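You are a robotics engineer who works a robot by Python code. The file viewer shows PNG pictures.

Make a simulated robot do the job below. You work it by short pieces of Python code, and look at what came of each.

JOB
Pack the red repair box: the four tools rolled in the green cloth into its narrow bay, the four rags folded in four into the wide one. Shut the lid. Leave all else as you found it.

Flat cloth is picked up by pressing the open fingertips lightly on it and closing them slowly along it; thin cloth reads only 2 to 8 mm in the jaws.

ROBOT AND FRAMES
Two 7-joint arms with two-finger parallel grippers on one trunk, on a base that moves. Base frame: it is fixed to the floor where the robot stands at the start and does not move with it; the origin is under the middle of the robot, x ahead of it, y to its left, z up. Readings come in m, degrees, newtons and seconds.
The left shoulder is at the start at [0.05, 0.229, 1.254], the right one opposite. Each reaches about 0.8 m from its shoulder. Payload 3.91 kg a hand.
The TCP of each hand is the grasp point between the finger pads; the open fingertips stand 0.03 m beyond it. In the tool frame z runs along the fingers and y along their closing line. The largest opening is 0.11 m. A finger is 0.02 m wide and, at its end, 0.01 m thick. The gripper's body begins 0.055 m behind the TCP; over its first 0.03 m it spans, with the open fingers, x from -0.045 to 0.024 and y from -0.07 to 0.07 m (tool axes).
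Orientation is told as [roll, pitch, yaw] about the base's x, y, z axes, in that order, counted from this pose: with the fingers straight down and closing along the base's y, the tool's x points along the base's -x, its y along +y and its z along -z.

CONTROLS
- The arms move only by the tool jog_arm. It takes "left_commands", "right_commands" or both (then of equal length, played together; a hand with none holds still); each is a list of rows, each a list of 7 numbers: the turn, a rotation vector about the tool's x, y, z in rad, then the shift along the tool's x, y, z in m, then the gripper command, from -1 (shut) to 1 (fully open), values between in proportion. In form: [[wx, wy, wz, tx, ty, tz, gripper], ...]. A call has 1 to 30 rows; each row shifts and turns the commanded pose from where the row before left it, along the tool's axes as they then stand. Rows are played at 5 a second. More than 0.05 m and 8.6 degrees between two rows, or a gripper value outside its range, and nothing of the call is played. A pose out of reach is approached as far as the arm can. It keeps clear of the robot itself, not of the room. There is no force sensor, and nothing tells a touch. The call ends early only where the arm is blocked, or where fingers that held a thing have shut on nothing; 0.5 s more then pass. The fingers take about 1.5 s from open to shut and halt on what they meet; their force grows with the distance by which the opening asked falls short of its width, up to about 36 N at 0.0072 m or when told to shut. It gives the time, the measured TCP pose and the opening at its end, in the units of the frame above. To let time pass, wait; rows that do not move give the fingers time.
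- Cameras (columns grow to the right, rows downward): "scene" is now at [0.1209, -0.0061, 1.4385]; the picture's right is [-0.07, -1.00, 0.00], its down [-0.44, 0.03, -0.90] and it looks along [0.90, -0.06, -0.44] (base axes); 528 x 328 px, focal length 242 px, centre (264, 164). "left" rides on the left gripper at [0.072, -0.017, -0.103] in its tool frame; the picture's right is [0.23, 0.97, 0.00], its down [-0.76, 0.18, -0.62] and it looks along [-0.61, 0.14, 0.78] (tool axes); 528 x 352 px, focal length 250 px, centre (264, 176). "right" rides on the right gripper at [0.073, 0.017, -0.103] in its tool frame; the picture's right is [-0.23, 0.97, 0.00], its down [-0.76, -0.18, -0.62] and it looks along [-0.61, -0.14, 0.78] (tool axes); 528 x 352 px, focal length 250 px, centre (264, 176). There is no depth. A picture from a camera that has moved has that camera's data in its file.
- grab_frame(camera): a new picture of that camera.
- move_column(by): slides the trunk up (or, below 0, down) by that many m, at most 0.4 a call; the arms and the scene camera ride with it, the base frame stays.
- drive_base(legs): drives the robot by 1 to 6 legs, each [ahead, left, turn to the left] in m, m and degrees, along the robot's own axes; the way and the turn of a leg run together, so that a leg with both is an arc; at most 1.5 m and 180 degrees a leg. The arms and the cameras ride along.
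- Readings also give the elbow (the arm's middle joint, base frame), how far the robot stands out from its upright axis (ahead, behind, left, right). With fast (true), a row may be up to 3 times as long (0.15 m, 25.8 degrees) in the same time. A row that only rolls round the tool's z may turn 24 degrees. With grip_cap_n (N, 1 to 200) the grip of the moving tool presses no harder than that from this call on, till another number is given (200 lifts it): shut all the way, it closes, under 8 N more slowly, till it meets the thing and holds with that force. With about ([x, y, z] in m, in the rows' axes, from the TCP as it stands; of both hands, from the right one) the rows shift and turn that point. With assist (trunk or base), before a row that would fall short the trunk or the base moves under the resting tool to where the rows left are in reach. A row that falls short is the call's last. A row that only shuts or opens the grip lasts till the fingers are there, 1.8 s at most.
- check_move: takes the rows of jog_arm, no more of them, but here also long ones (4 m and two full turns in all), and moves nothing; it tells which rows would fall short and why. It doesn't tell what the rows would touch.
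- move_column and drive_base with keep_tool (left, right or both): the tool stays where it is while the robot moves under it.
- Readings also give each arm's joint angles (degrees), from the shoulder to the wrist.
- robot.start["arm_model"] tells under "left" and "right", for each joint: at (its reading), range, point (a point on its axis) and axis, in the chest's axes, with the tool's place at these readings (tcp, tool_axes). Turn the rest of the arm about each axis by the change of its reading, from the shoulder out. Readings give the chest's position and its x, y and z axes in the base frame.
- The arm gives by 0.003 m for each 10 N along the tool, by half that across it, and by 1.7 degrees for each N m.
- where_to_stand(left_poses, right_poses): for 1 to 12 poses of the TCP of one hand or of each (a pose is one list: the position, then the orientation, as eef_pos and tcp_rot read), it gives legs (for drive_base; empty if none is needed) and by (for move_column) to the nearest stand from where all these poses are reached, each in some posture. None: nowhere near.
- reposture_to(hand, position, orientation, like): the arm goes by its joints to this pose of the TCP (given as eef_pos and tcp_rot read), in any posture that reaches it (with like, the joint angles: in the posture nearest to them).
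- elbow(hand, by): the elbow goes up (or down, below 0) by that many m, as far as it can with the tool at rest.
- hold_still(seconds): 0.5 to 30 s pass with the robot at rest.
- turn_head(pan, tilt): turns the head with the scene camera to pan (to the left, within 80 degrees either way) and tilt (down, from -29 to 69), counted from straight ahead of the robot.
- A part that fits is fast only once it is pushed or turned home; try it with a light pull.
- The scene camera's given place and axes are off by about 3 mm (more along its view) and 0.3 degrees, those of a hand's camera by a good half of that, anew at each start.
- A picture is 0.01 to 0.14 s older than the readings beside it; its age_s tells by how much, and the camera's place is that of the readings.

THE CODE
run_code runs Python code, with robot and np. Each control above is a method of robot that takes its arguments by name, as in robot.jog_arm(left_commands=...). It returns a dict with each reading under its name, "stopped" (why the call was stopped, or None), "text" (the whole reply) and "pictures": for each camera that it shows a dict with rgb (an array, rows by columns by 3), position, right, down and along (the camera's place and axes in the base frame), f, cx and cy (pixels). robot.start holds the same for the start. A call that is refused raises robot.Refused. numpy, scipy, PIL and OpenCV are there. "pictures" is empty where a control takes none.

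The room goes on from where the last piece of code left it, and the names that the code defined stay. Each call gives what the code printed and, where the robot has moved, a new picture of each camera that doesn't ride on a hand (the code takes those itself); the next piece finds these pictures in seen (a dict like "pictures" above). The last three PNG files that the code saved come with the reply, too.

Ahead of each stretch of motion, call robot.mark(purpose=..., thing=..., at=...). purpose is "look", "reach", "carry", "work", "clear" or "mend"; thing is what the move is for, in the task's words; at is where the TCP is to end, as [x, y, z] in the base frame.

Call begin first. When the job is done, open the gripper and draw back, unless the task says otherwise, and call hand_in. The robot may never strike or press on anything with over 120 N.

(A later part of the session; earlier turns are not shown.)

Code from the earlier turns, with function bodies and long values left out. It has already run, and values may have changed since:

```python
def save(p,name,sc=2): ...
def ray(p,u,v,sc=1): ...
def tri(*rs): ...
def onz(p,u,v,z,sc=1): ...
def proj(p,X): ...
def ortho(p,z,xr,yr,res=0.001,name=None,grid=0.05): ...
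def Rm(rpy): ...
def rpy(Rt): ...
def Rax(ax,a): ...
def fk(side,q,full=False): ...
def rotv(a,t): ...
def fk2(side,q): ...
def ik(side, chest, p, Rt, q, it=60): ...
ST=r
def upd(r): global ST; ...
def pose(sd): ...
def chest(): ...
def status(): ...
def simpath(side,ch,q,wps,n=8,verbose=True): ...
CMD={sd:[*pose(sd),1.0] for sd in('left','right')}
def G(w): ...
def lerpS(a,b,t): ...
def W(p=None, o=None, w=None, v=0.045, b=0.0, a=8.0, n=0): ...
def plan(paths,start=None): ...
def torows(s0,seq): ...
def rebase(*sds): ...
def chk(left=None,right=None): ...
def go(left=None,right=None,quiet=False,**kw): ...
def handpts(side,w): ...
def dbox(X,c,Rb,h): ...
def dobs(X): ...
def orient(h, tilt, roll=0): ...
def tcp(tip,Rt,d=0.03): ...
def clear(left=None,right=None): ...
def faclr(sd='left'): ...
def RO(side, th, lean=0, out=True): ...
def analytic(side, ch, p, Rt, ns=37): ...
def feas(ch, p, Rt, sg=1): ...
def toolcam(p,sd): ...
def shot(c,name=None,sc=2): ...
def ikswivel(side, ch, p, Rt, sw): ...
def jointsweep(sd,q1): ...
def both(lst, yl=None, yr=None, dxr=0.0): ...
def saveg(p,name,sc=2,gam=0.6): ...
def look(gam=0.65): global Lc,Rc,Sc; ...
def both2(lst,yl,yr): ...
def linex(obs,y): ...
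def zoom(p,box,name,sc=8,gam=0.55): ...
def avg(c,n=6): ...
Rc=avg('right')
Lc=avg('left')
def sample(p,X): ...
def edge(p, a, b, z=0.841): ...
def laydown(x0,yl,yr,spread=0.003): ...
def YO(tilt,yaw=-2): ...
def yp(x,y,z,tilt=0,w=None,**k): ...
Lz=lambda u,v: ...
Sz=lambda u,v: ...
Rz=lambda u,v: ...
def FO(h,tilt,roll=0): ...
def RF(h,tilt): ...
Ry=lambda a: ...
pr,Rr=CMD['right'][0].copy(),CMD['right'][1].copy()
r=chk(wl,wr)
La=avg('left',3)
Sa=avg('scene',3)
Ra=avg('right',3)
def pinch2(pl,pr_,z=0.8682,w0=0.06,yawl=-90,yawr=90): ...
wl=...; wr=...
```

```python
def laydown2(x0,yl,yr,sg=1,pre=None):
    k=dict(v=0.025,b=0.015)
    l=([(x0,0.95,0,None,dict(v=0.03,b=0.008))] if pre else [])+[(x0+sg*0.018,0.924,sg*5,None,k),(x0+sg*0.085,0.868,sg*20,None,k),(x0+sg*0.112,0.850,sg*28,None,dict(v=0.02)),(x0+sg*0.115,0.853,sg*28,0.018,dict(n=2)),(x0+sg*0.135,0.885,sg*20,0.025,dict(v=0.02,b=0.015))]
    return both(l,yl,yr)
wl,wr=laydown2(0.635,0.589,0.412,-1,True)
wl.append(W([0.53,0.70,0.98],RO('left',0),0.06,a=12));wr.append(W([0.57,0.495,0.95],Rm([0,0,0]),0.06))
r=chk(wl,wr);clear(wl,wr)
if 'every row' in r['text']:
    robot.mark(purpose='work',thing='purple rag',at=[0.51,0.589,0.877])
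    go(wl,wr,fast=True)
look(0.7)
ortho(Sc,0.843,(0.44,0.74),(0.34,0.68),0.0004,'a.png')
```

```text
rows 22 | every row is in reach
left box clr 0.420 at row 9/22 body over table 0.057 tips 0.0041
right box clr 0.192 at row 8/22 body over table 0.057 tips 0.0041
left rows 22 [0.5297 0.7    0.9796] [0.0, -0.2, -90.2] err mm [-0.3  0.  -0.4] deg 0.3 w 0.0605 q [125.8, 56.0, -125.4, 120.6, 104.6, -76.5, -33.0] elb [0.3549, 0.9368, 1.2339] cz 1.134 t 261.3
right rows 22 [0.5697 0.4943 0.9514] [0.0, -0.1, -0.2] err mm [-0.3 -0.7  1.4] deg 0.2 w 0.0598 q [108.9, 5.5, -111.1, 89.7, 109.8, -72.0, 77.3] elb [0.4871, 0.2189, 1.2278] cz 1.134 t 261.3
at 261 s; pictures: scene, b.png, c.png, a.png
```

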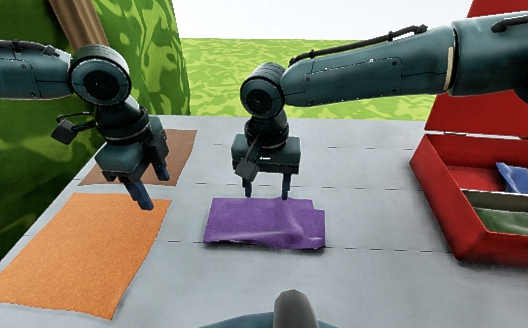

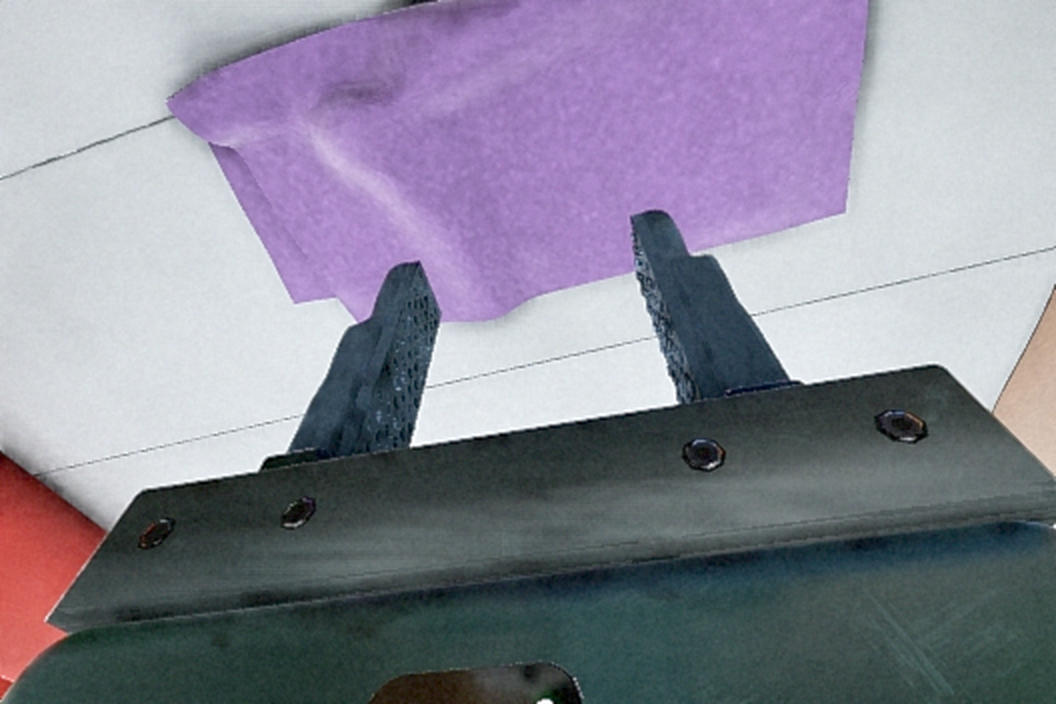

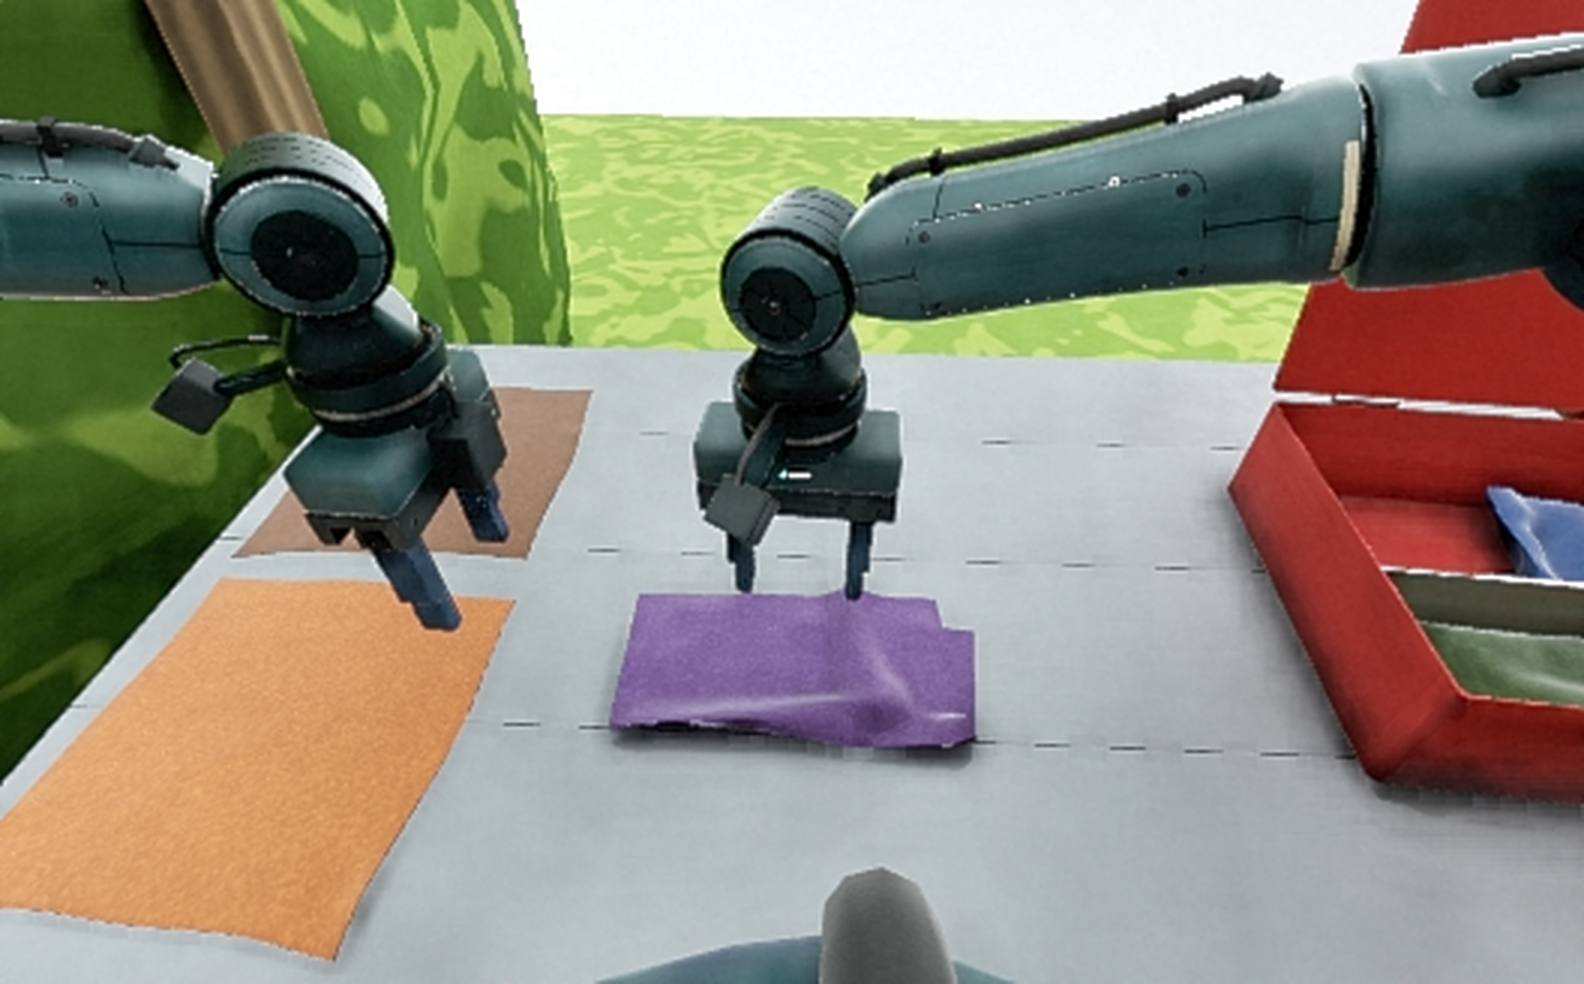

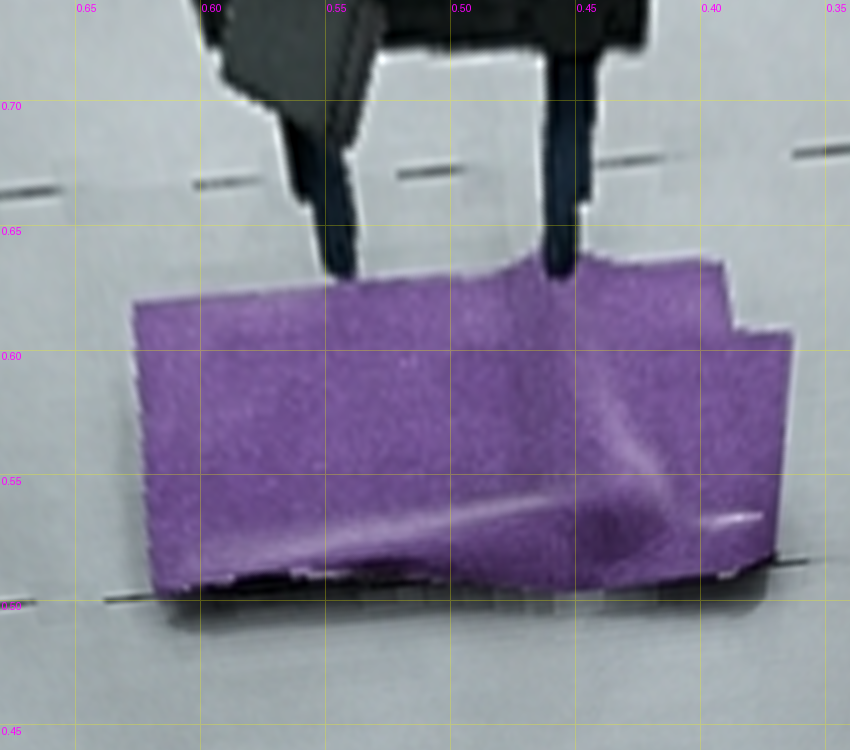

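```python
Ra=avg('right',4);La=avg('left',4)
ortho(Ra,0.843,(0.47,0.68),(0.33,0.66),0.0003,'a.png',0.02)
ortho(La,0.843,(0.47,0.68),(0.42,0.70),0.0003,'b.png',0.02)
```

```text
at 261 s; pictures: a.png, b.png
```

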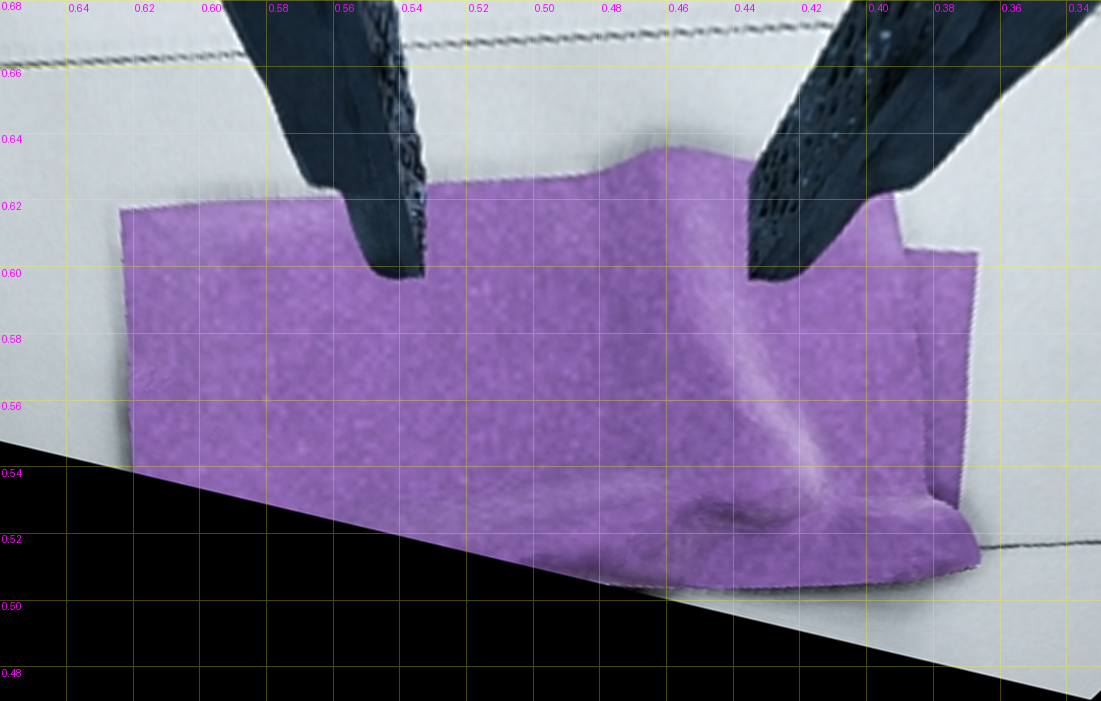

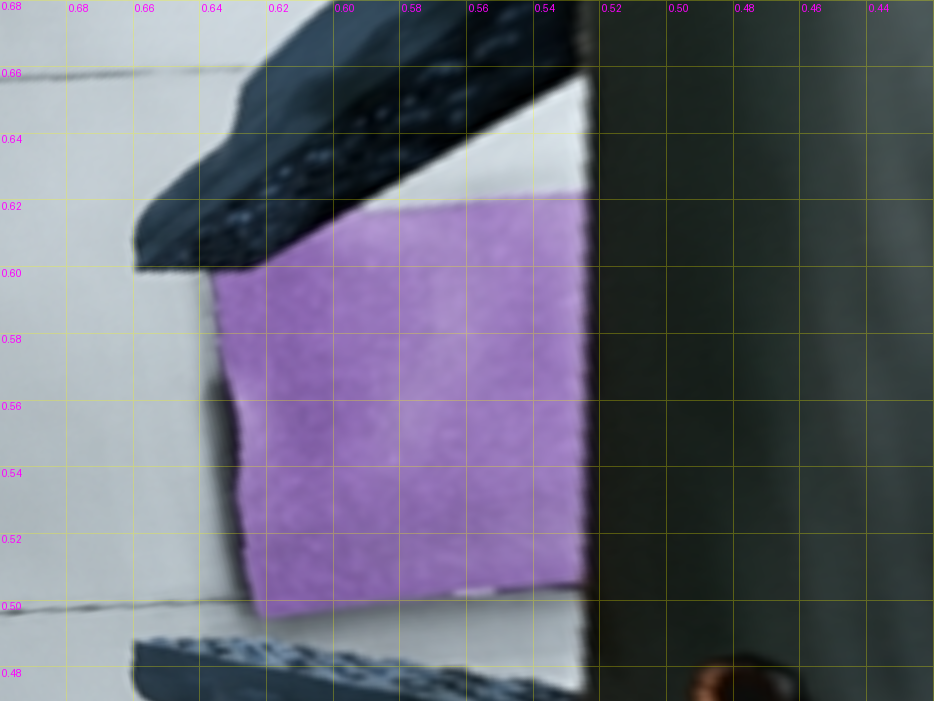

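```python
robot.mark(purpose='work',thing='purple rag',at=[0.612,0.392,0.869])
go(None,[W([0.632,0.409,0.892],Ry(0),0.0,v=0.03,b=0.012),W([0.632,0.409,0.8684],Ry(0),0.0,v=0.007)])
print(pose('right')[0][2]-0.8684)
go(None,[W([0.612,0.392,0.8686],Ry(0),0.0,v=0.007),W([0.612,0.392,0.90],Ry(0),0.0,v=0.02,b=0.012),W([0.558,0.495,0.945],Ry(0),0.06,v=0.035)])
Ra=avg('right',3);Sa=avg('scene',3)
ortho(Ra,0.843,(0.47,0.68),(0.33,0.66),0.0003,'a.png',0.02)
ortho(Sa,0.843,(0.47,0.68),(0.33,0.66),0.0003,'b.png',0.02)
```

```text
right rows 8 [0.6322 0.4086 0.8698] [0.0, 0.1, -0.2] err mm [ 0.2 -0.4  1.4] deg 0.2 w 0.0 q [99.6, 14.5, -117.7, 83.7, 103.2, -66.4, 63.8] elb [0.4922, 0.1691, 1.176] cz 1.1339 t 263.2
0.0014000000000000679
right rows 10 [0.5579 0.4948 0.9458] [0.0, -0.2, -0.3] err mm [-0.1 -0.2  0.8] deg 0.4 w 0.0601 q [108.9, 5.7, -111.3, 92.5, 108.9, -70.9, 79.9] elb [0.487, 0.2171, 1.2278] cz 1.1336 t 265.7
at 266 s; pictures: scene, a.png, b.png
```

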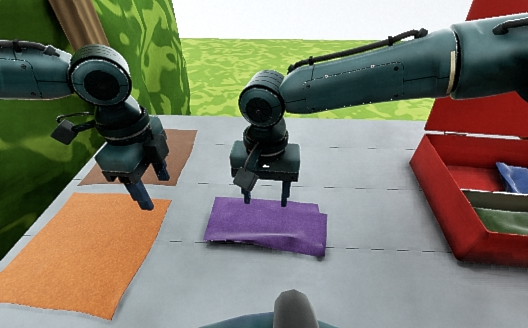

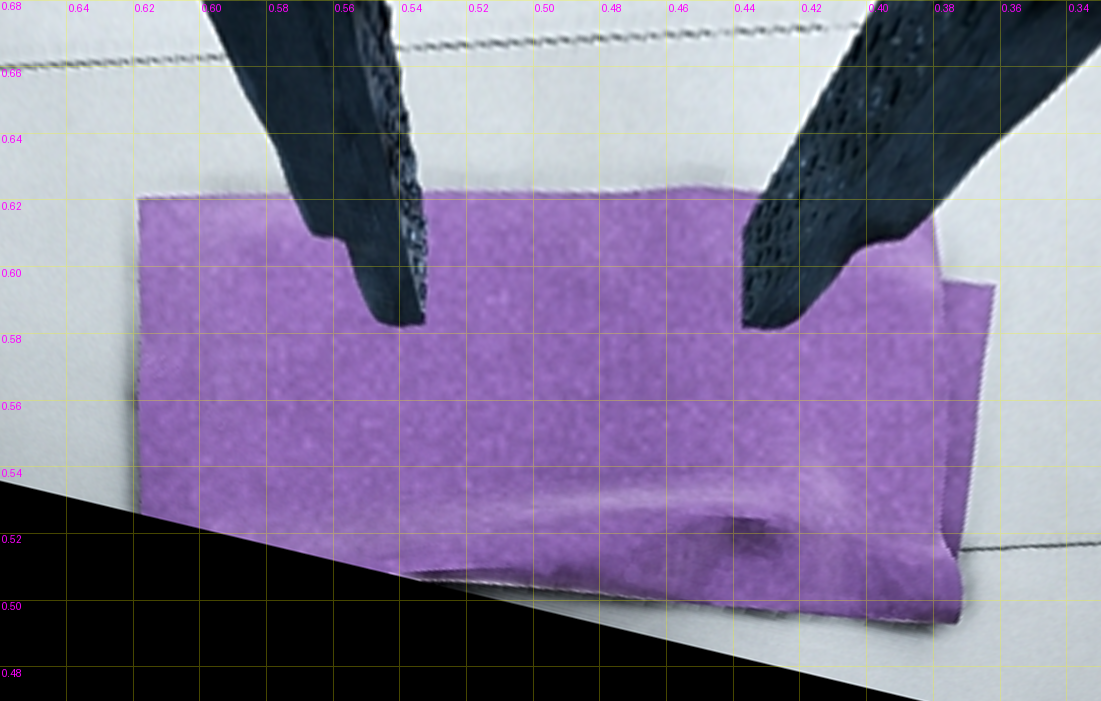

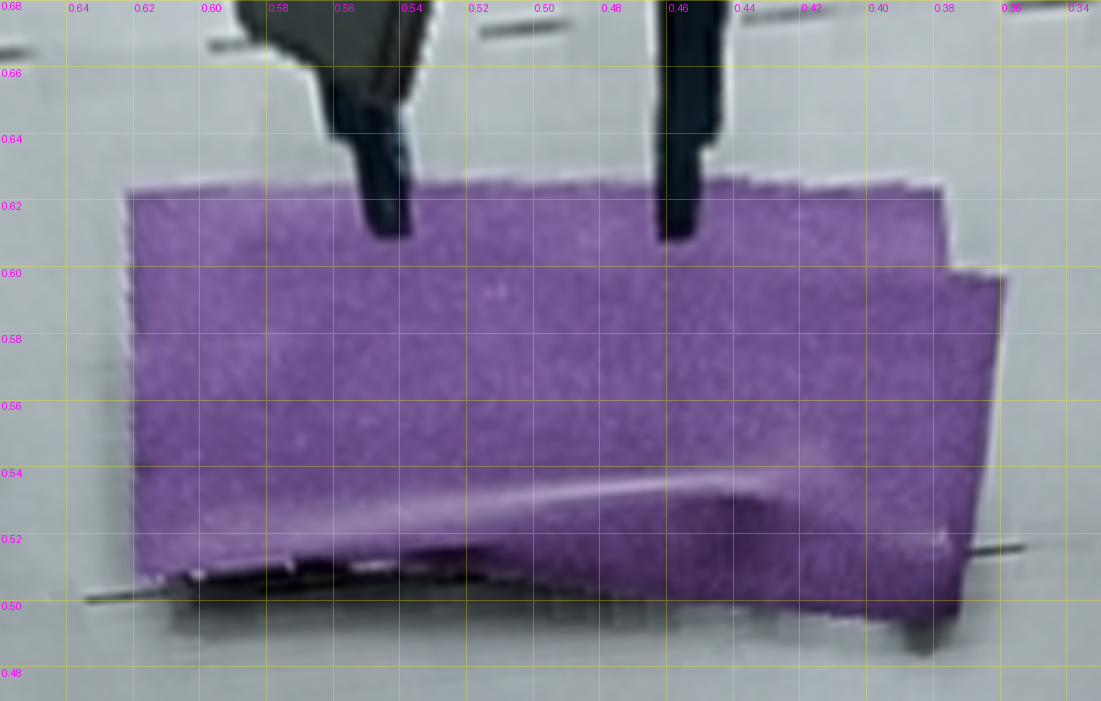

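```python
def pinch1(sd,p,yaw,z=0.8688,w0=0.06):
    a=Ry(yaw)
    go(**{sd:[W([*p,0.880],a,w0,v=0.03,b=0.004),W([*p,z],a,w0,v=0.006)]})
    e=pose(sd)[0][2]-z;print('press err',e)
    if 0.0006<e<0.005: go(**{sd:[W(w=0.04,n=5),W(w=0.018,n=3),W(w=0.0)]})
robot.mark(purpose='reach',thing='purple rag',at=[0.560,0.495,0.869])
pinch1('right',(0.560,0.495),-2)
look(0.7)
```

```text
right rows 5 [0.5599 0.4949 0.8704] [-0.1, 0.0, -1.9] err mm [-0.1 -0.1  1.6] deg 0.1 w 0.0601 q [101.8, 3.0, -117.5, 90.1, 103.1, -63.7, 82.6] elb [0.4971, 0.231, 1.1891] cz 1.135 t 266.9
press err 0.0015999999999999348
right rows 9 [0.5603 0.4942 0.8707] [-0.3, -0.2, -2.0] err mm [ 0.3 -0.8  1.9] deg 0.4 w 0.0034 q [101.8, 3.0, -117.5, 90.2, 102.9, -63.9, 82.8] elb [0.4971, 0.231, 1.1898] cz 1.1349 t 275.1
at 275 s; pictures: scene, a.png, b.png, c.png
```

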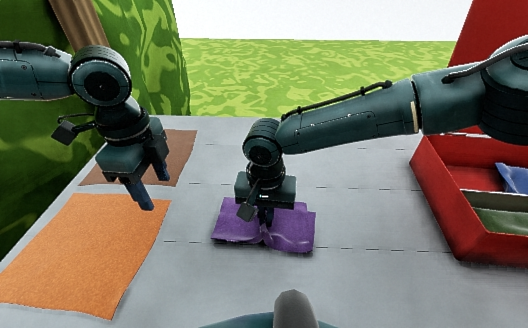

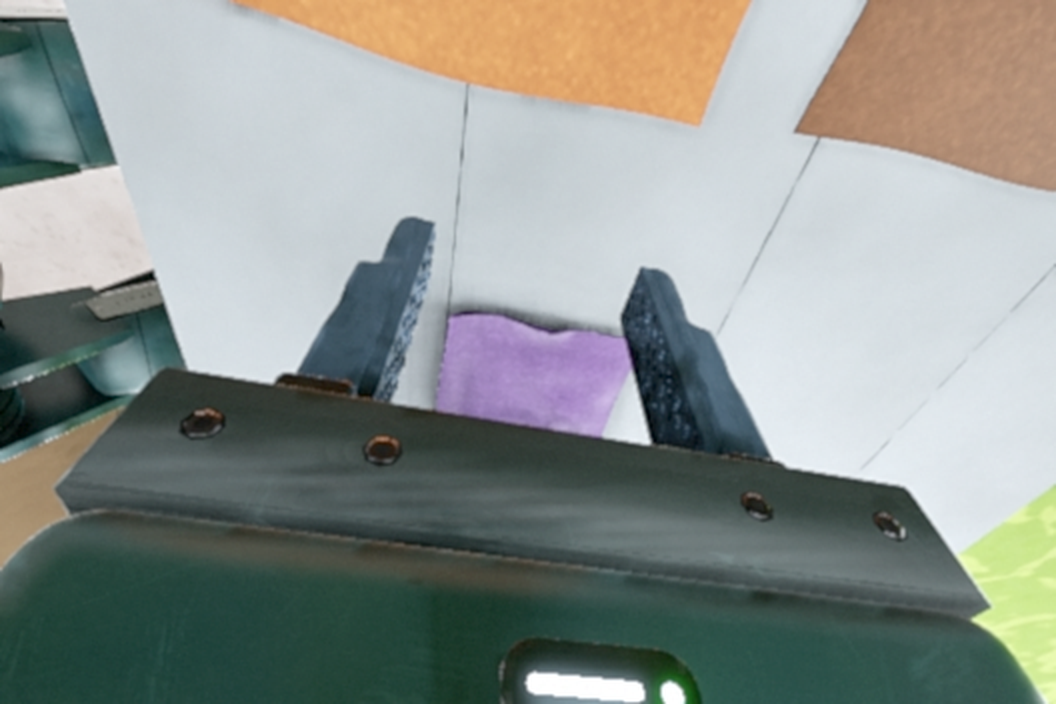

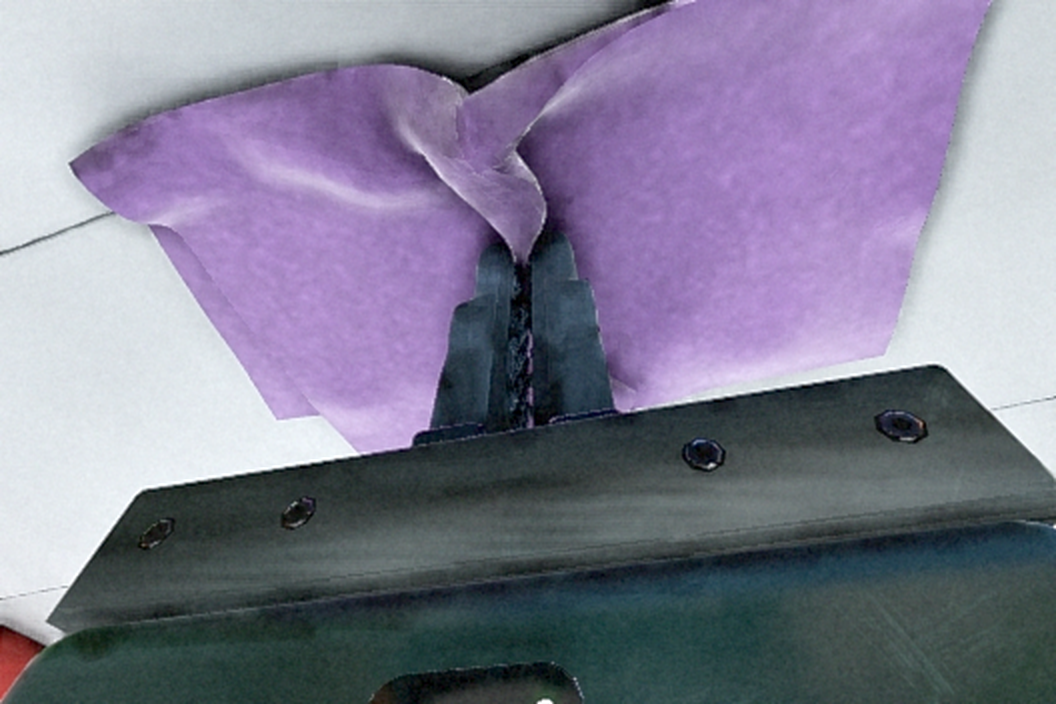

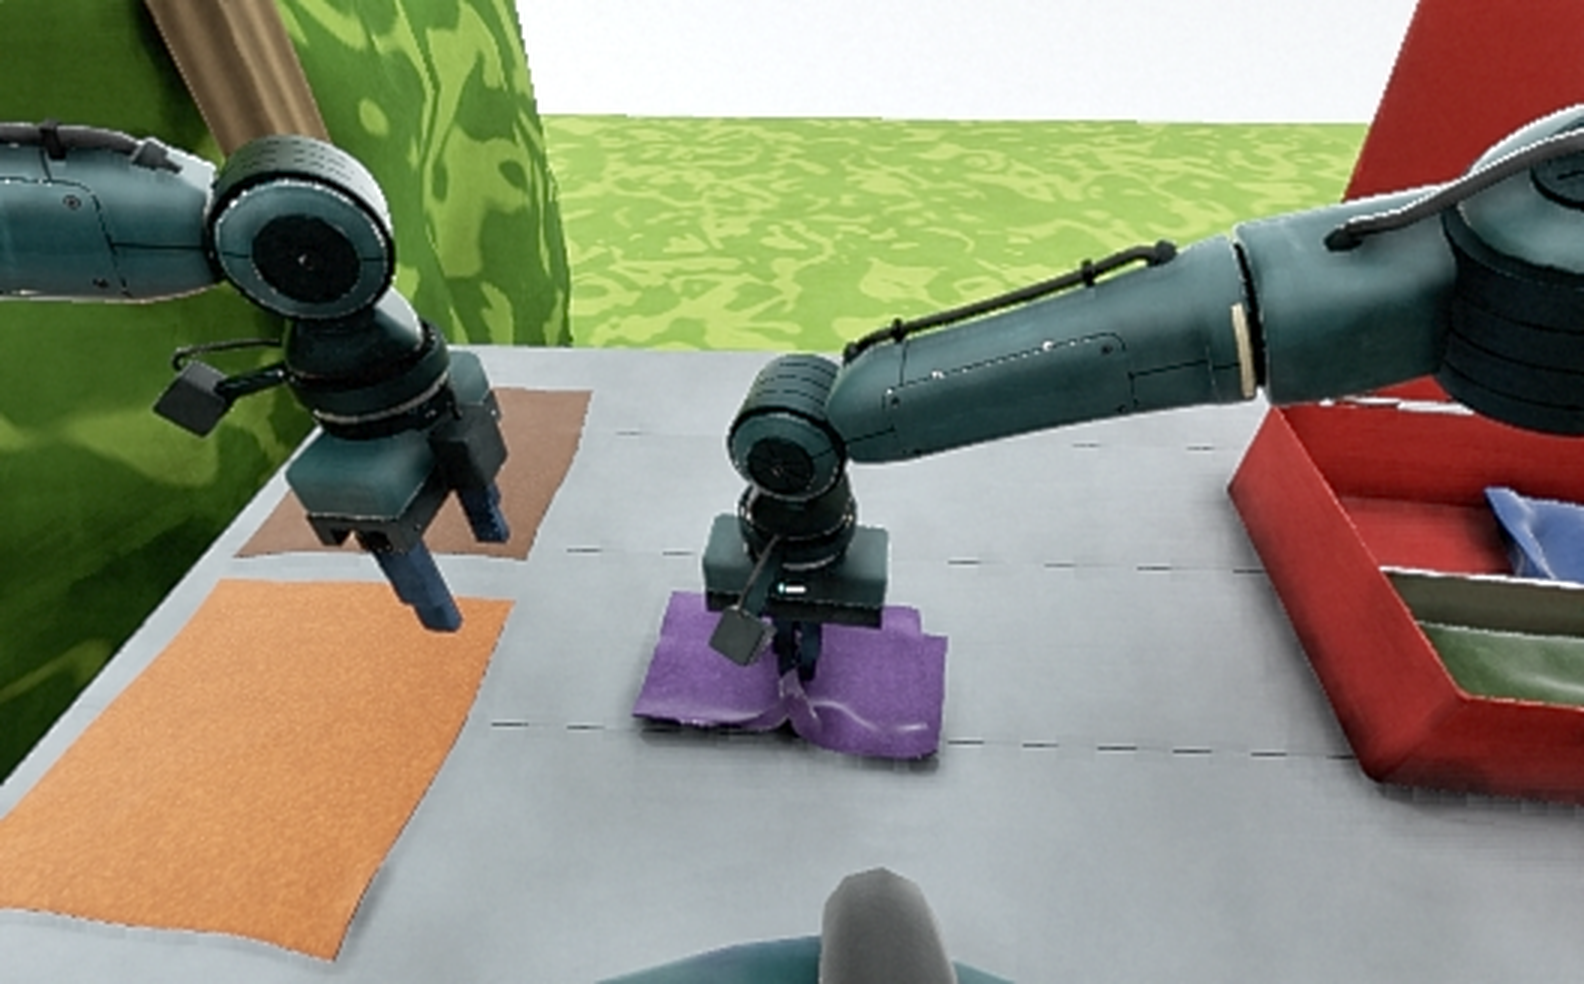

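```python
wr=[yp(0.562,0.492,0.93,0,None,v=0.025,b=0.04),yp(0.63,0.36,1.06,0,None,v=0.04,b=0.05),yp(0.712,0.16,1.075,0,None,v=0.04,b=0.04),yp(0.718,0.082,1.065,0,None,v=0.025)]
wd=[yp(0.718,0.086,0.958,0,None,v=0.025,b=0.01),yp(0.718,0.082,0.938,-3,None,v=0.02,b=0.012),yp(0.717,0.02,0.918,-12,None,v=0.02,b=0.015),yp(0.716,-0.033,0.860,-28,None,v=0.02),yp(0.716,-0.036,0.864,-28,0.022,n=2),yp(0.716,-0.058,0.895,-20,0.03,v=0.02,b=0.015),yp(0.70,-0.02,0.99,0,0.05)]
r=chk(None,wr+wd)
if 'every row' in r['text']:
    robot.mark(purpose='carry',thing='purple rag',at=[0.716,-0.047,0.886])
    go(None,wr)
r=robot.turn_head(pan=-25,tilt=45);upd(r)
look(0.7)
```

```text
rows 37 | right hand would fall short: row 24, 25, 26, 27, 28 (row 24: the arm is stretched; short by 0.041 m and 7.0 degrees; another posture of the arm reaches the last pose; with assist the robot looks for a place from which the rows are in reach)
at 276 s; pictures: scene, a.png, b.png, c.png
```

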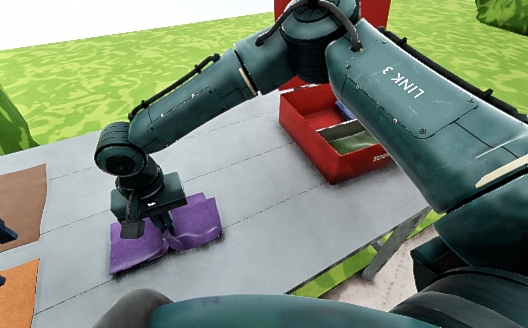

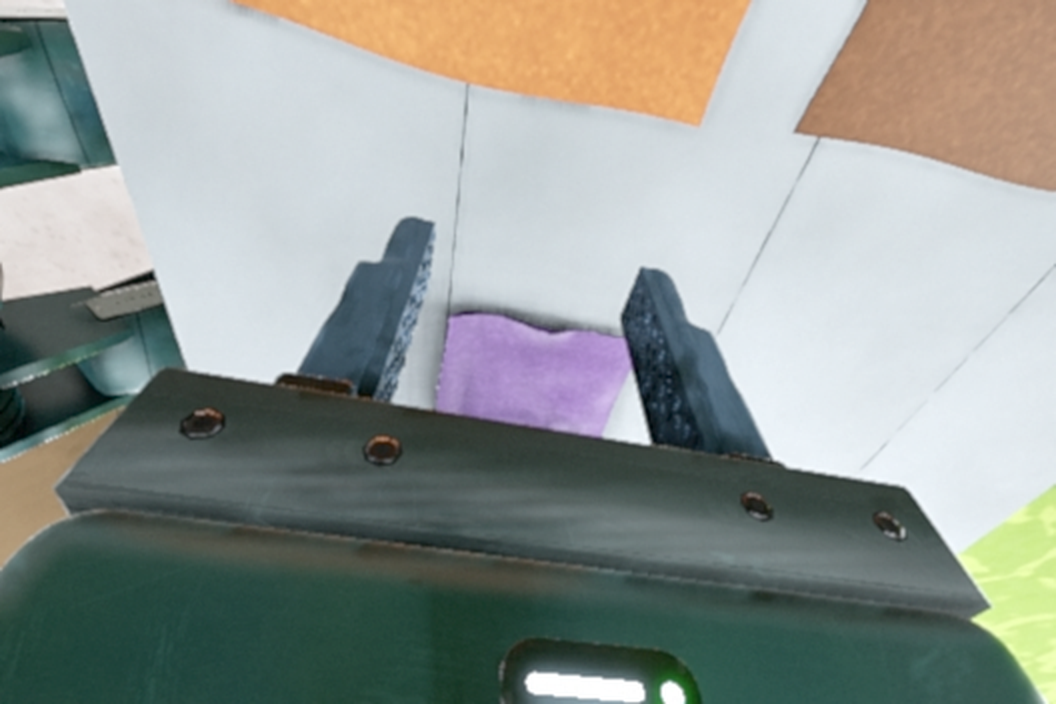

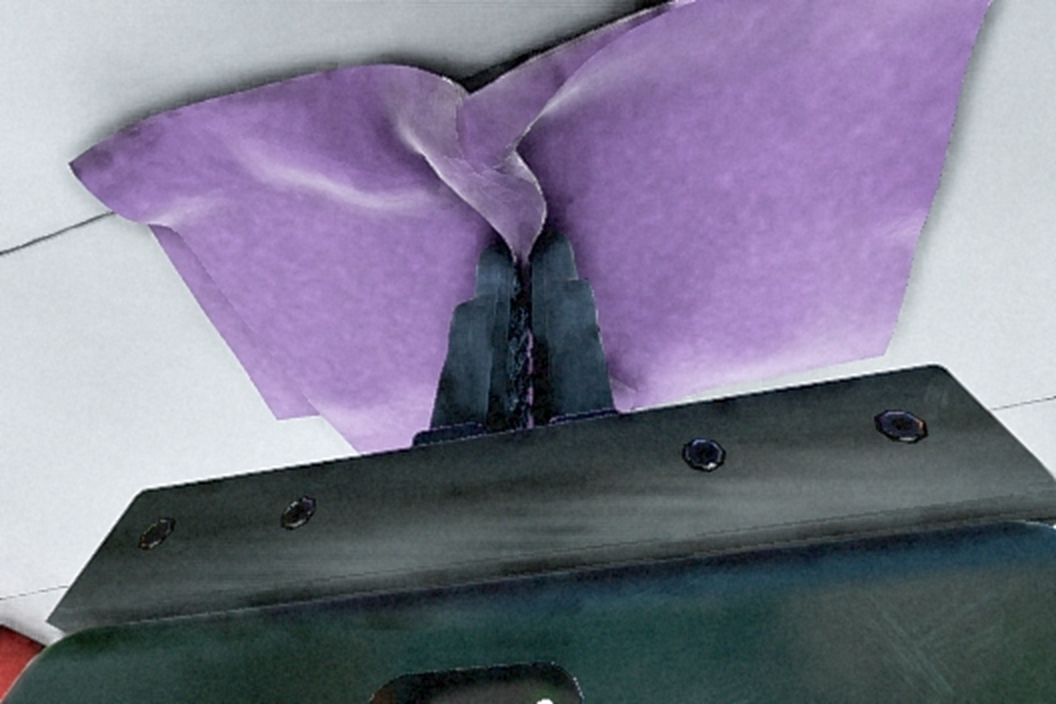

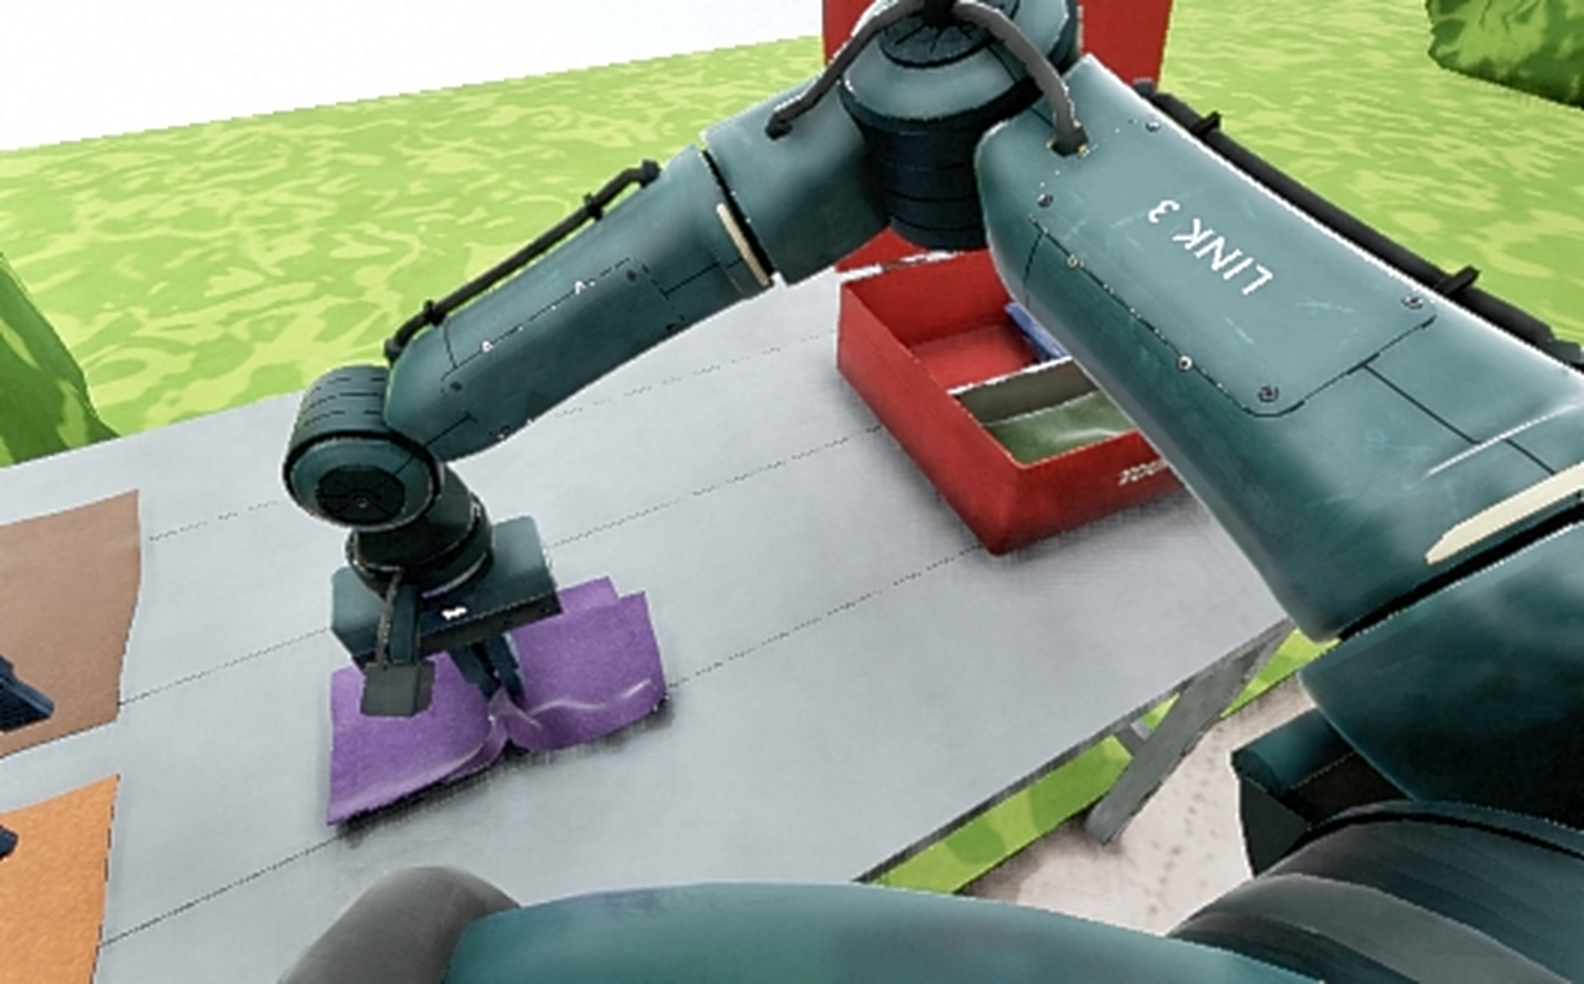

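```python
wr=[yp(0.562,0.492,0.93,0,None,v=0.025,b=0.04),yp(0.63,0.39,1.05,0,None,v=0.04,b=0.05),yp(0.714,0.232,1.07,0,None,v=0.035)]
r=chk(None,wr)
if 'every row' in r['text']:
    robot.mark(purpose='carry',thing='purple rag',at=[0.716,-0.047,0.886])
    go(None,wr)
    print(ST['right_grip_width'])
    L0=shot('left');R0c=shot('right');S0=shot('scene');saveg(S0,'a.png',3,0.7)
    r=robot.drive_base(legs=[[0.0,-0.155,0]]);upd(r);rebase();print(r['stopped']);status()
Rc=shot('right');Sc=shot('scene');saveg(Rc,'b.png',2,0.7);saveg(Sc,'c.png',3,0.7)
```

```text
rows 13 | every row is in reach
right rows 13 [0.7143 0.2317 1.101 ] [-0.1, 0.1, -2.0] err mm [ 0.3 -0.3  1. ] deg 0.1 w 0.0034 q [116.4, 27.9, -109.9, 60.7, 113.4, -95.8, 31.4] elb [0.4462, 0.102, 1.2541] cz 1.1341 t 279.6
0.0034
None
left [0.5285, 0.5422, 0.9797] [0.1, -0.1, -90.2] w 0.0605 q [125.8, 56.0, -125.4, 120.7, 104.5, -76.5, -32.8] elb [0.354, 0.779, 1.234]
right [0.7128, 0.0741, 1.1009] [-0.1, 0.1, -2.0] w 0.0034 q [116.5, 27.9, -109.9, 60.8, 113.4, -95.7, 31.5] elb [0.4451, -0.0561, 1.254]
base [0.1414, 0.305, -0.4] chest [0.1415, 0.3041, 1.1339] t 282.6 stopped None
at 283 s; pictures: scene, a.png, b.png, c.png
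```

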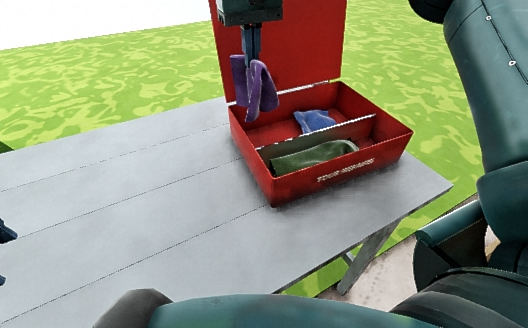

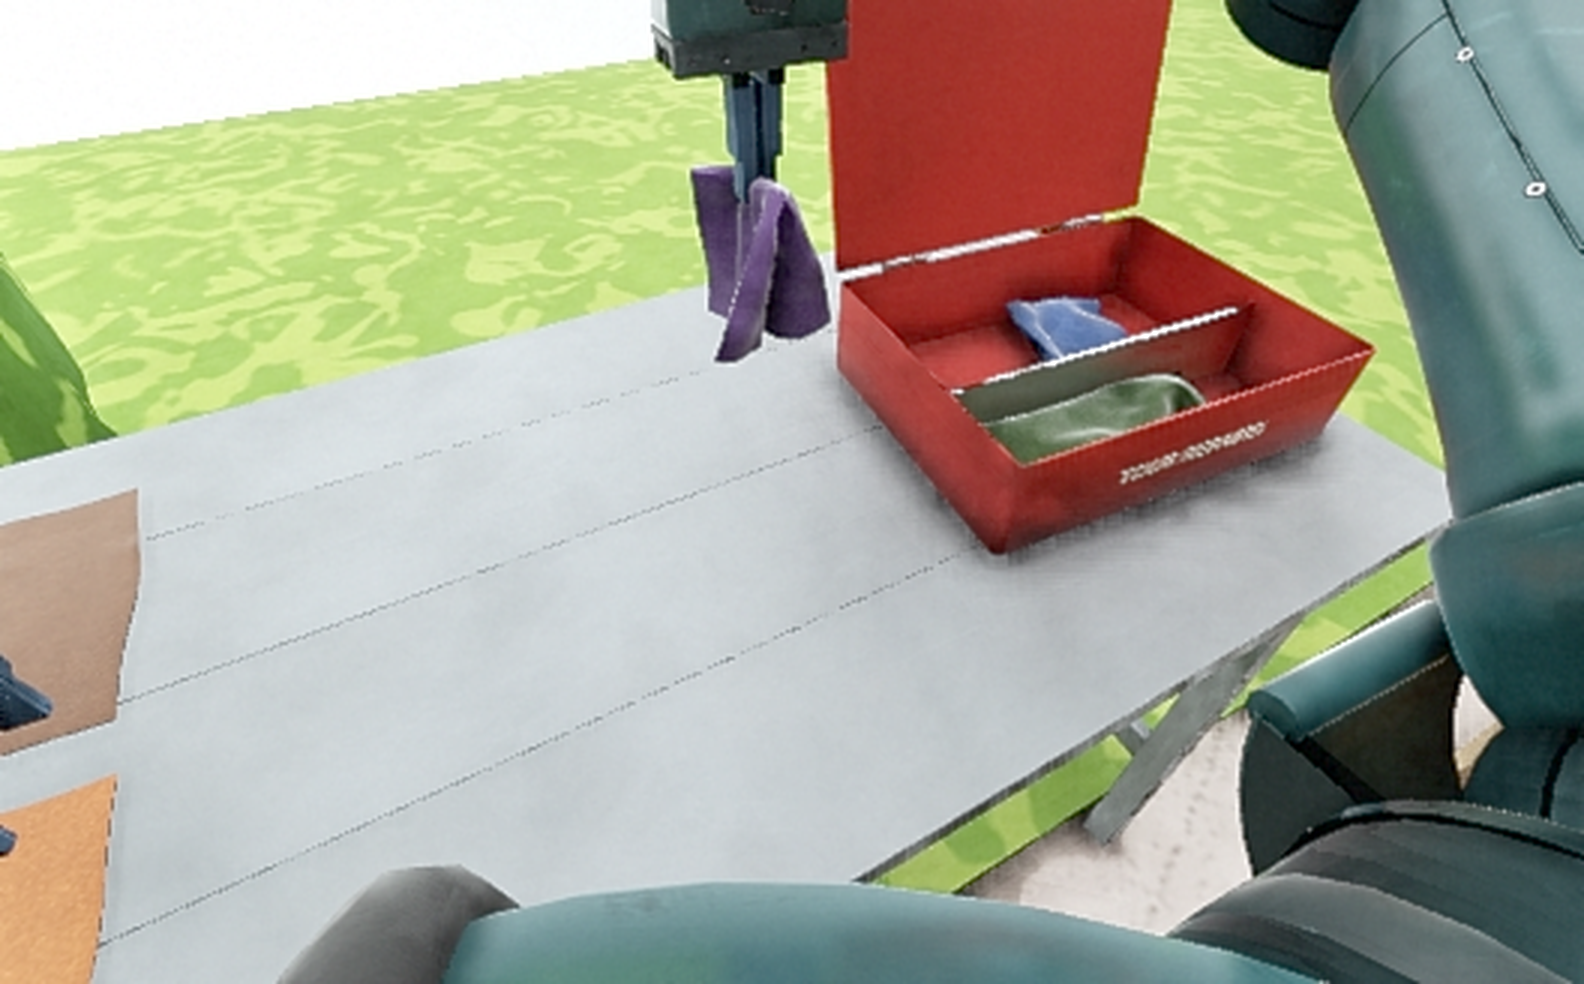

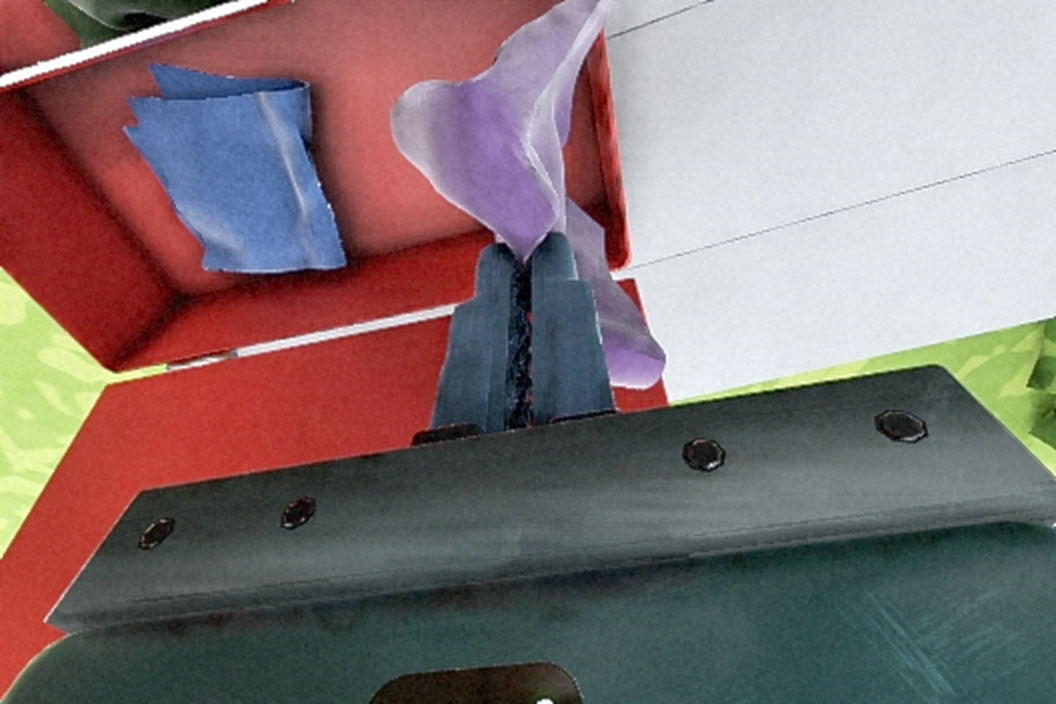

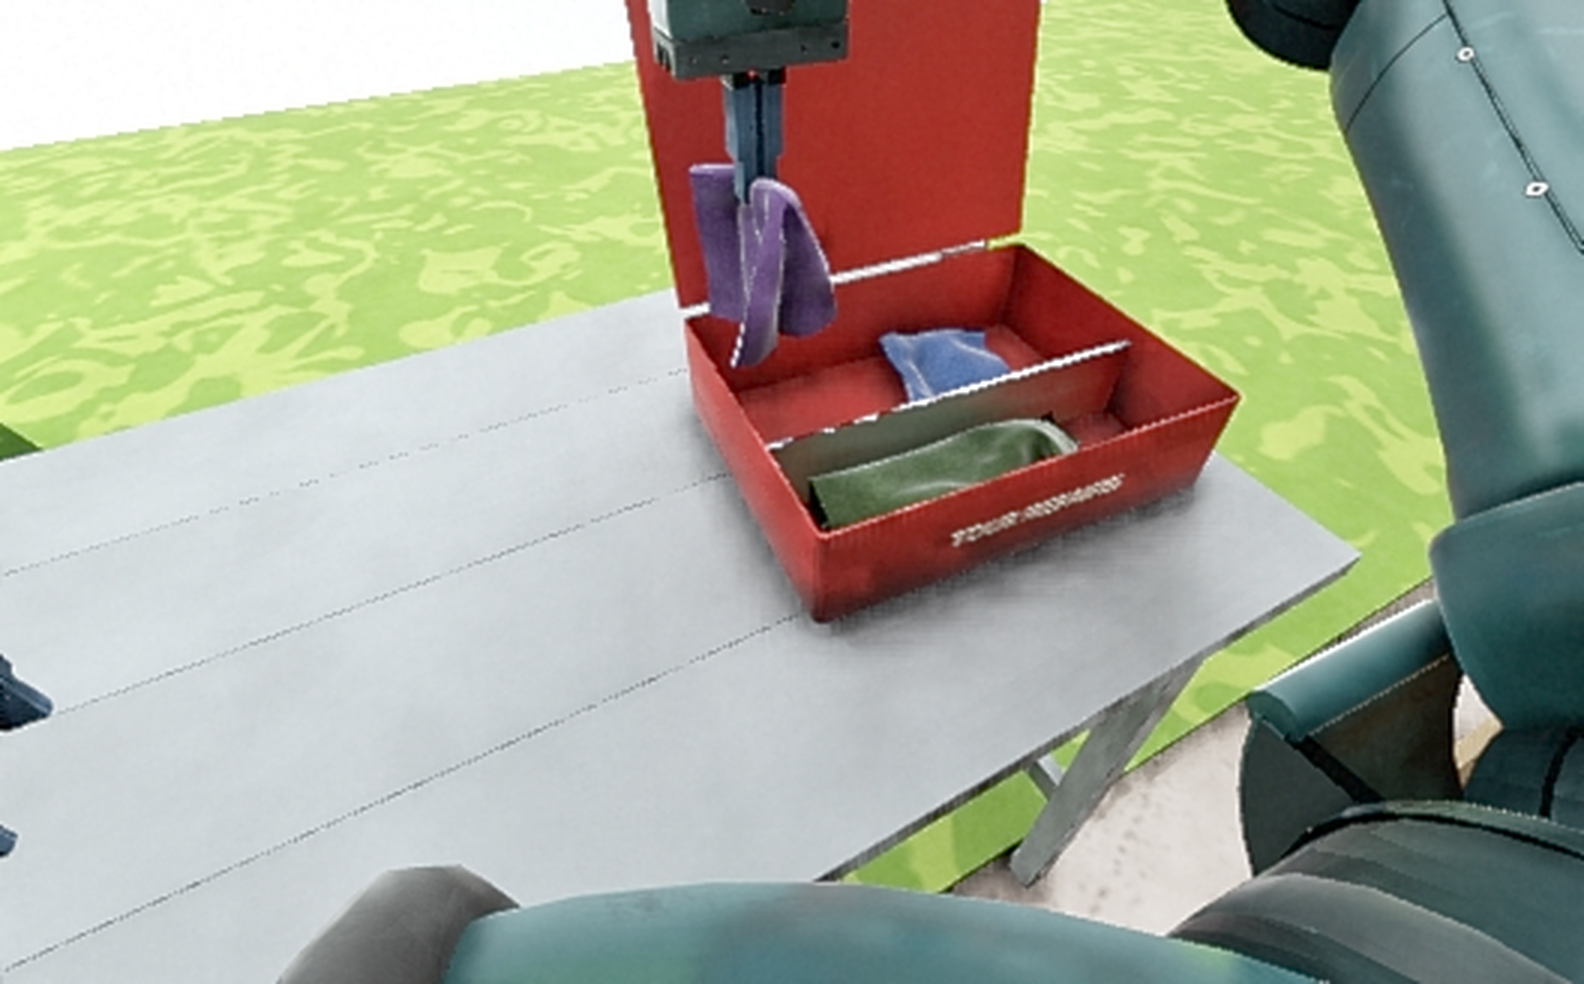

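```python
Ra=avg('right',4);Sa=avg('scene',4)
zoom(Sa,(215,45,295,135),'a.png',11,0.6)
zoom(Ra,(180,0,350,210),'b.png',5,1.0)
print('right flap near',tri(ray(Ra,392,120,2),ray(Sa,835,318,3)))
print('right flap b',tri(ray(Ra,420,85,2),ray(Sa,812,337,3)))
print('left flap near',tri(ray(Ra,605,0,2),ray(Sa,735,366,3)))
print('far top',tri(ray(Ra,660,370,2),ray(Sa,692,167,3)))
print('far bottom',tri(ray(Ra,603,232,2),ray(Sa,710,310,3)))
print('near top',tri(ray(Ra,545,180,2),ray(Sa,770,181,3)))
print(pose('right'))
```

```text
right flap near (array([0.6794, 0.0246, 0.9833]), [0.0, 0.0])
right flap b (array([0.6729, 0.043 , 0.9758]), [0.0044, 0.0044])
left flap near (array([0.6634, 0.1158, 0.9757]), [0.0004, 0.0004])
far top (array([0.7483, 0.1058, 1.0874]), [0.0019, 0.0019])
far bottom (array([0.7585, 0.0999, 0.9667]), [0.0005, 0.0005])
near top (array([0.6763, 0.0828, 1.1011]), [0.0033, 0.0033])
(array([0.7128, 0.0741, 1.1009]), array([[-0.9993893 ,  0.0348964 , -0.00180517],
       [ 0.03489944,  0.99938941, -0.00168335],
       [ 0.00174533, -0.00174533, -0.99999695]]))
at 285 s; pictures: a.png, b.png
```

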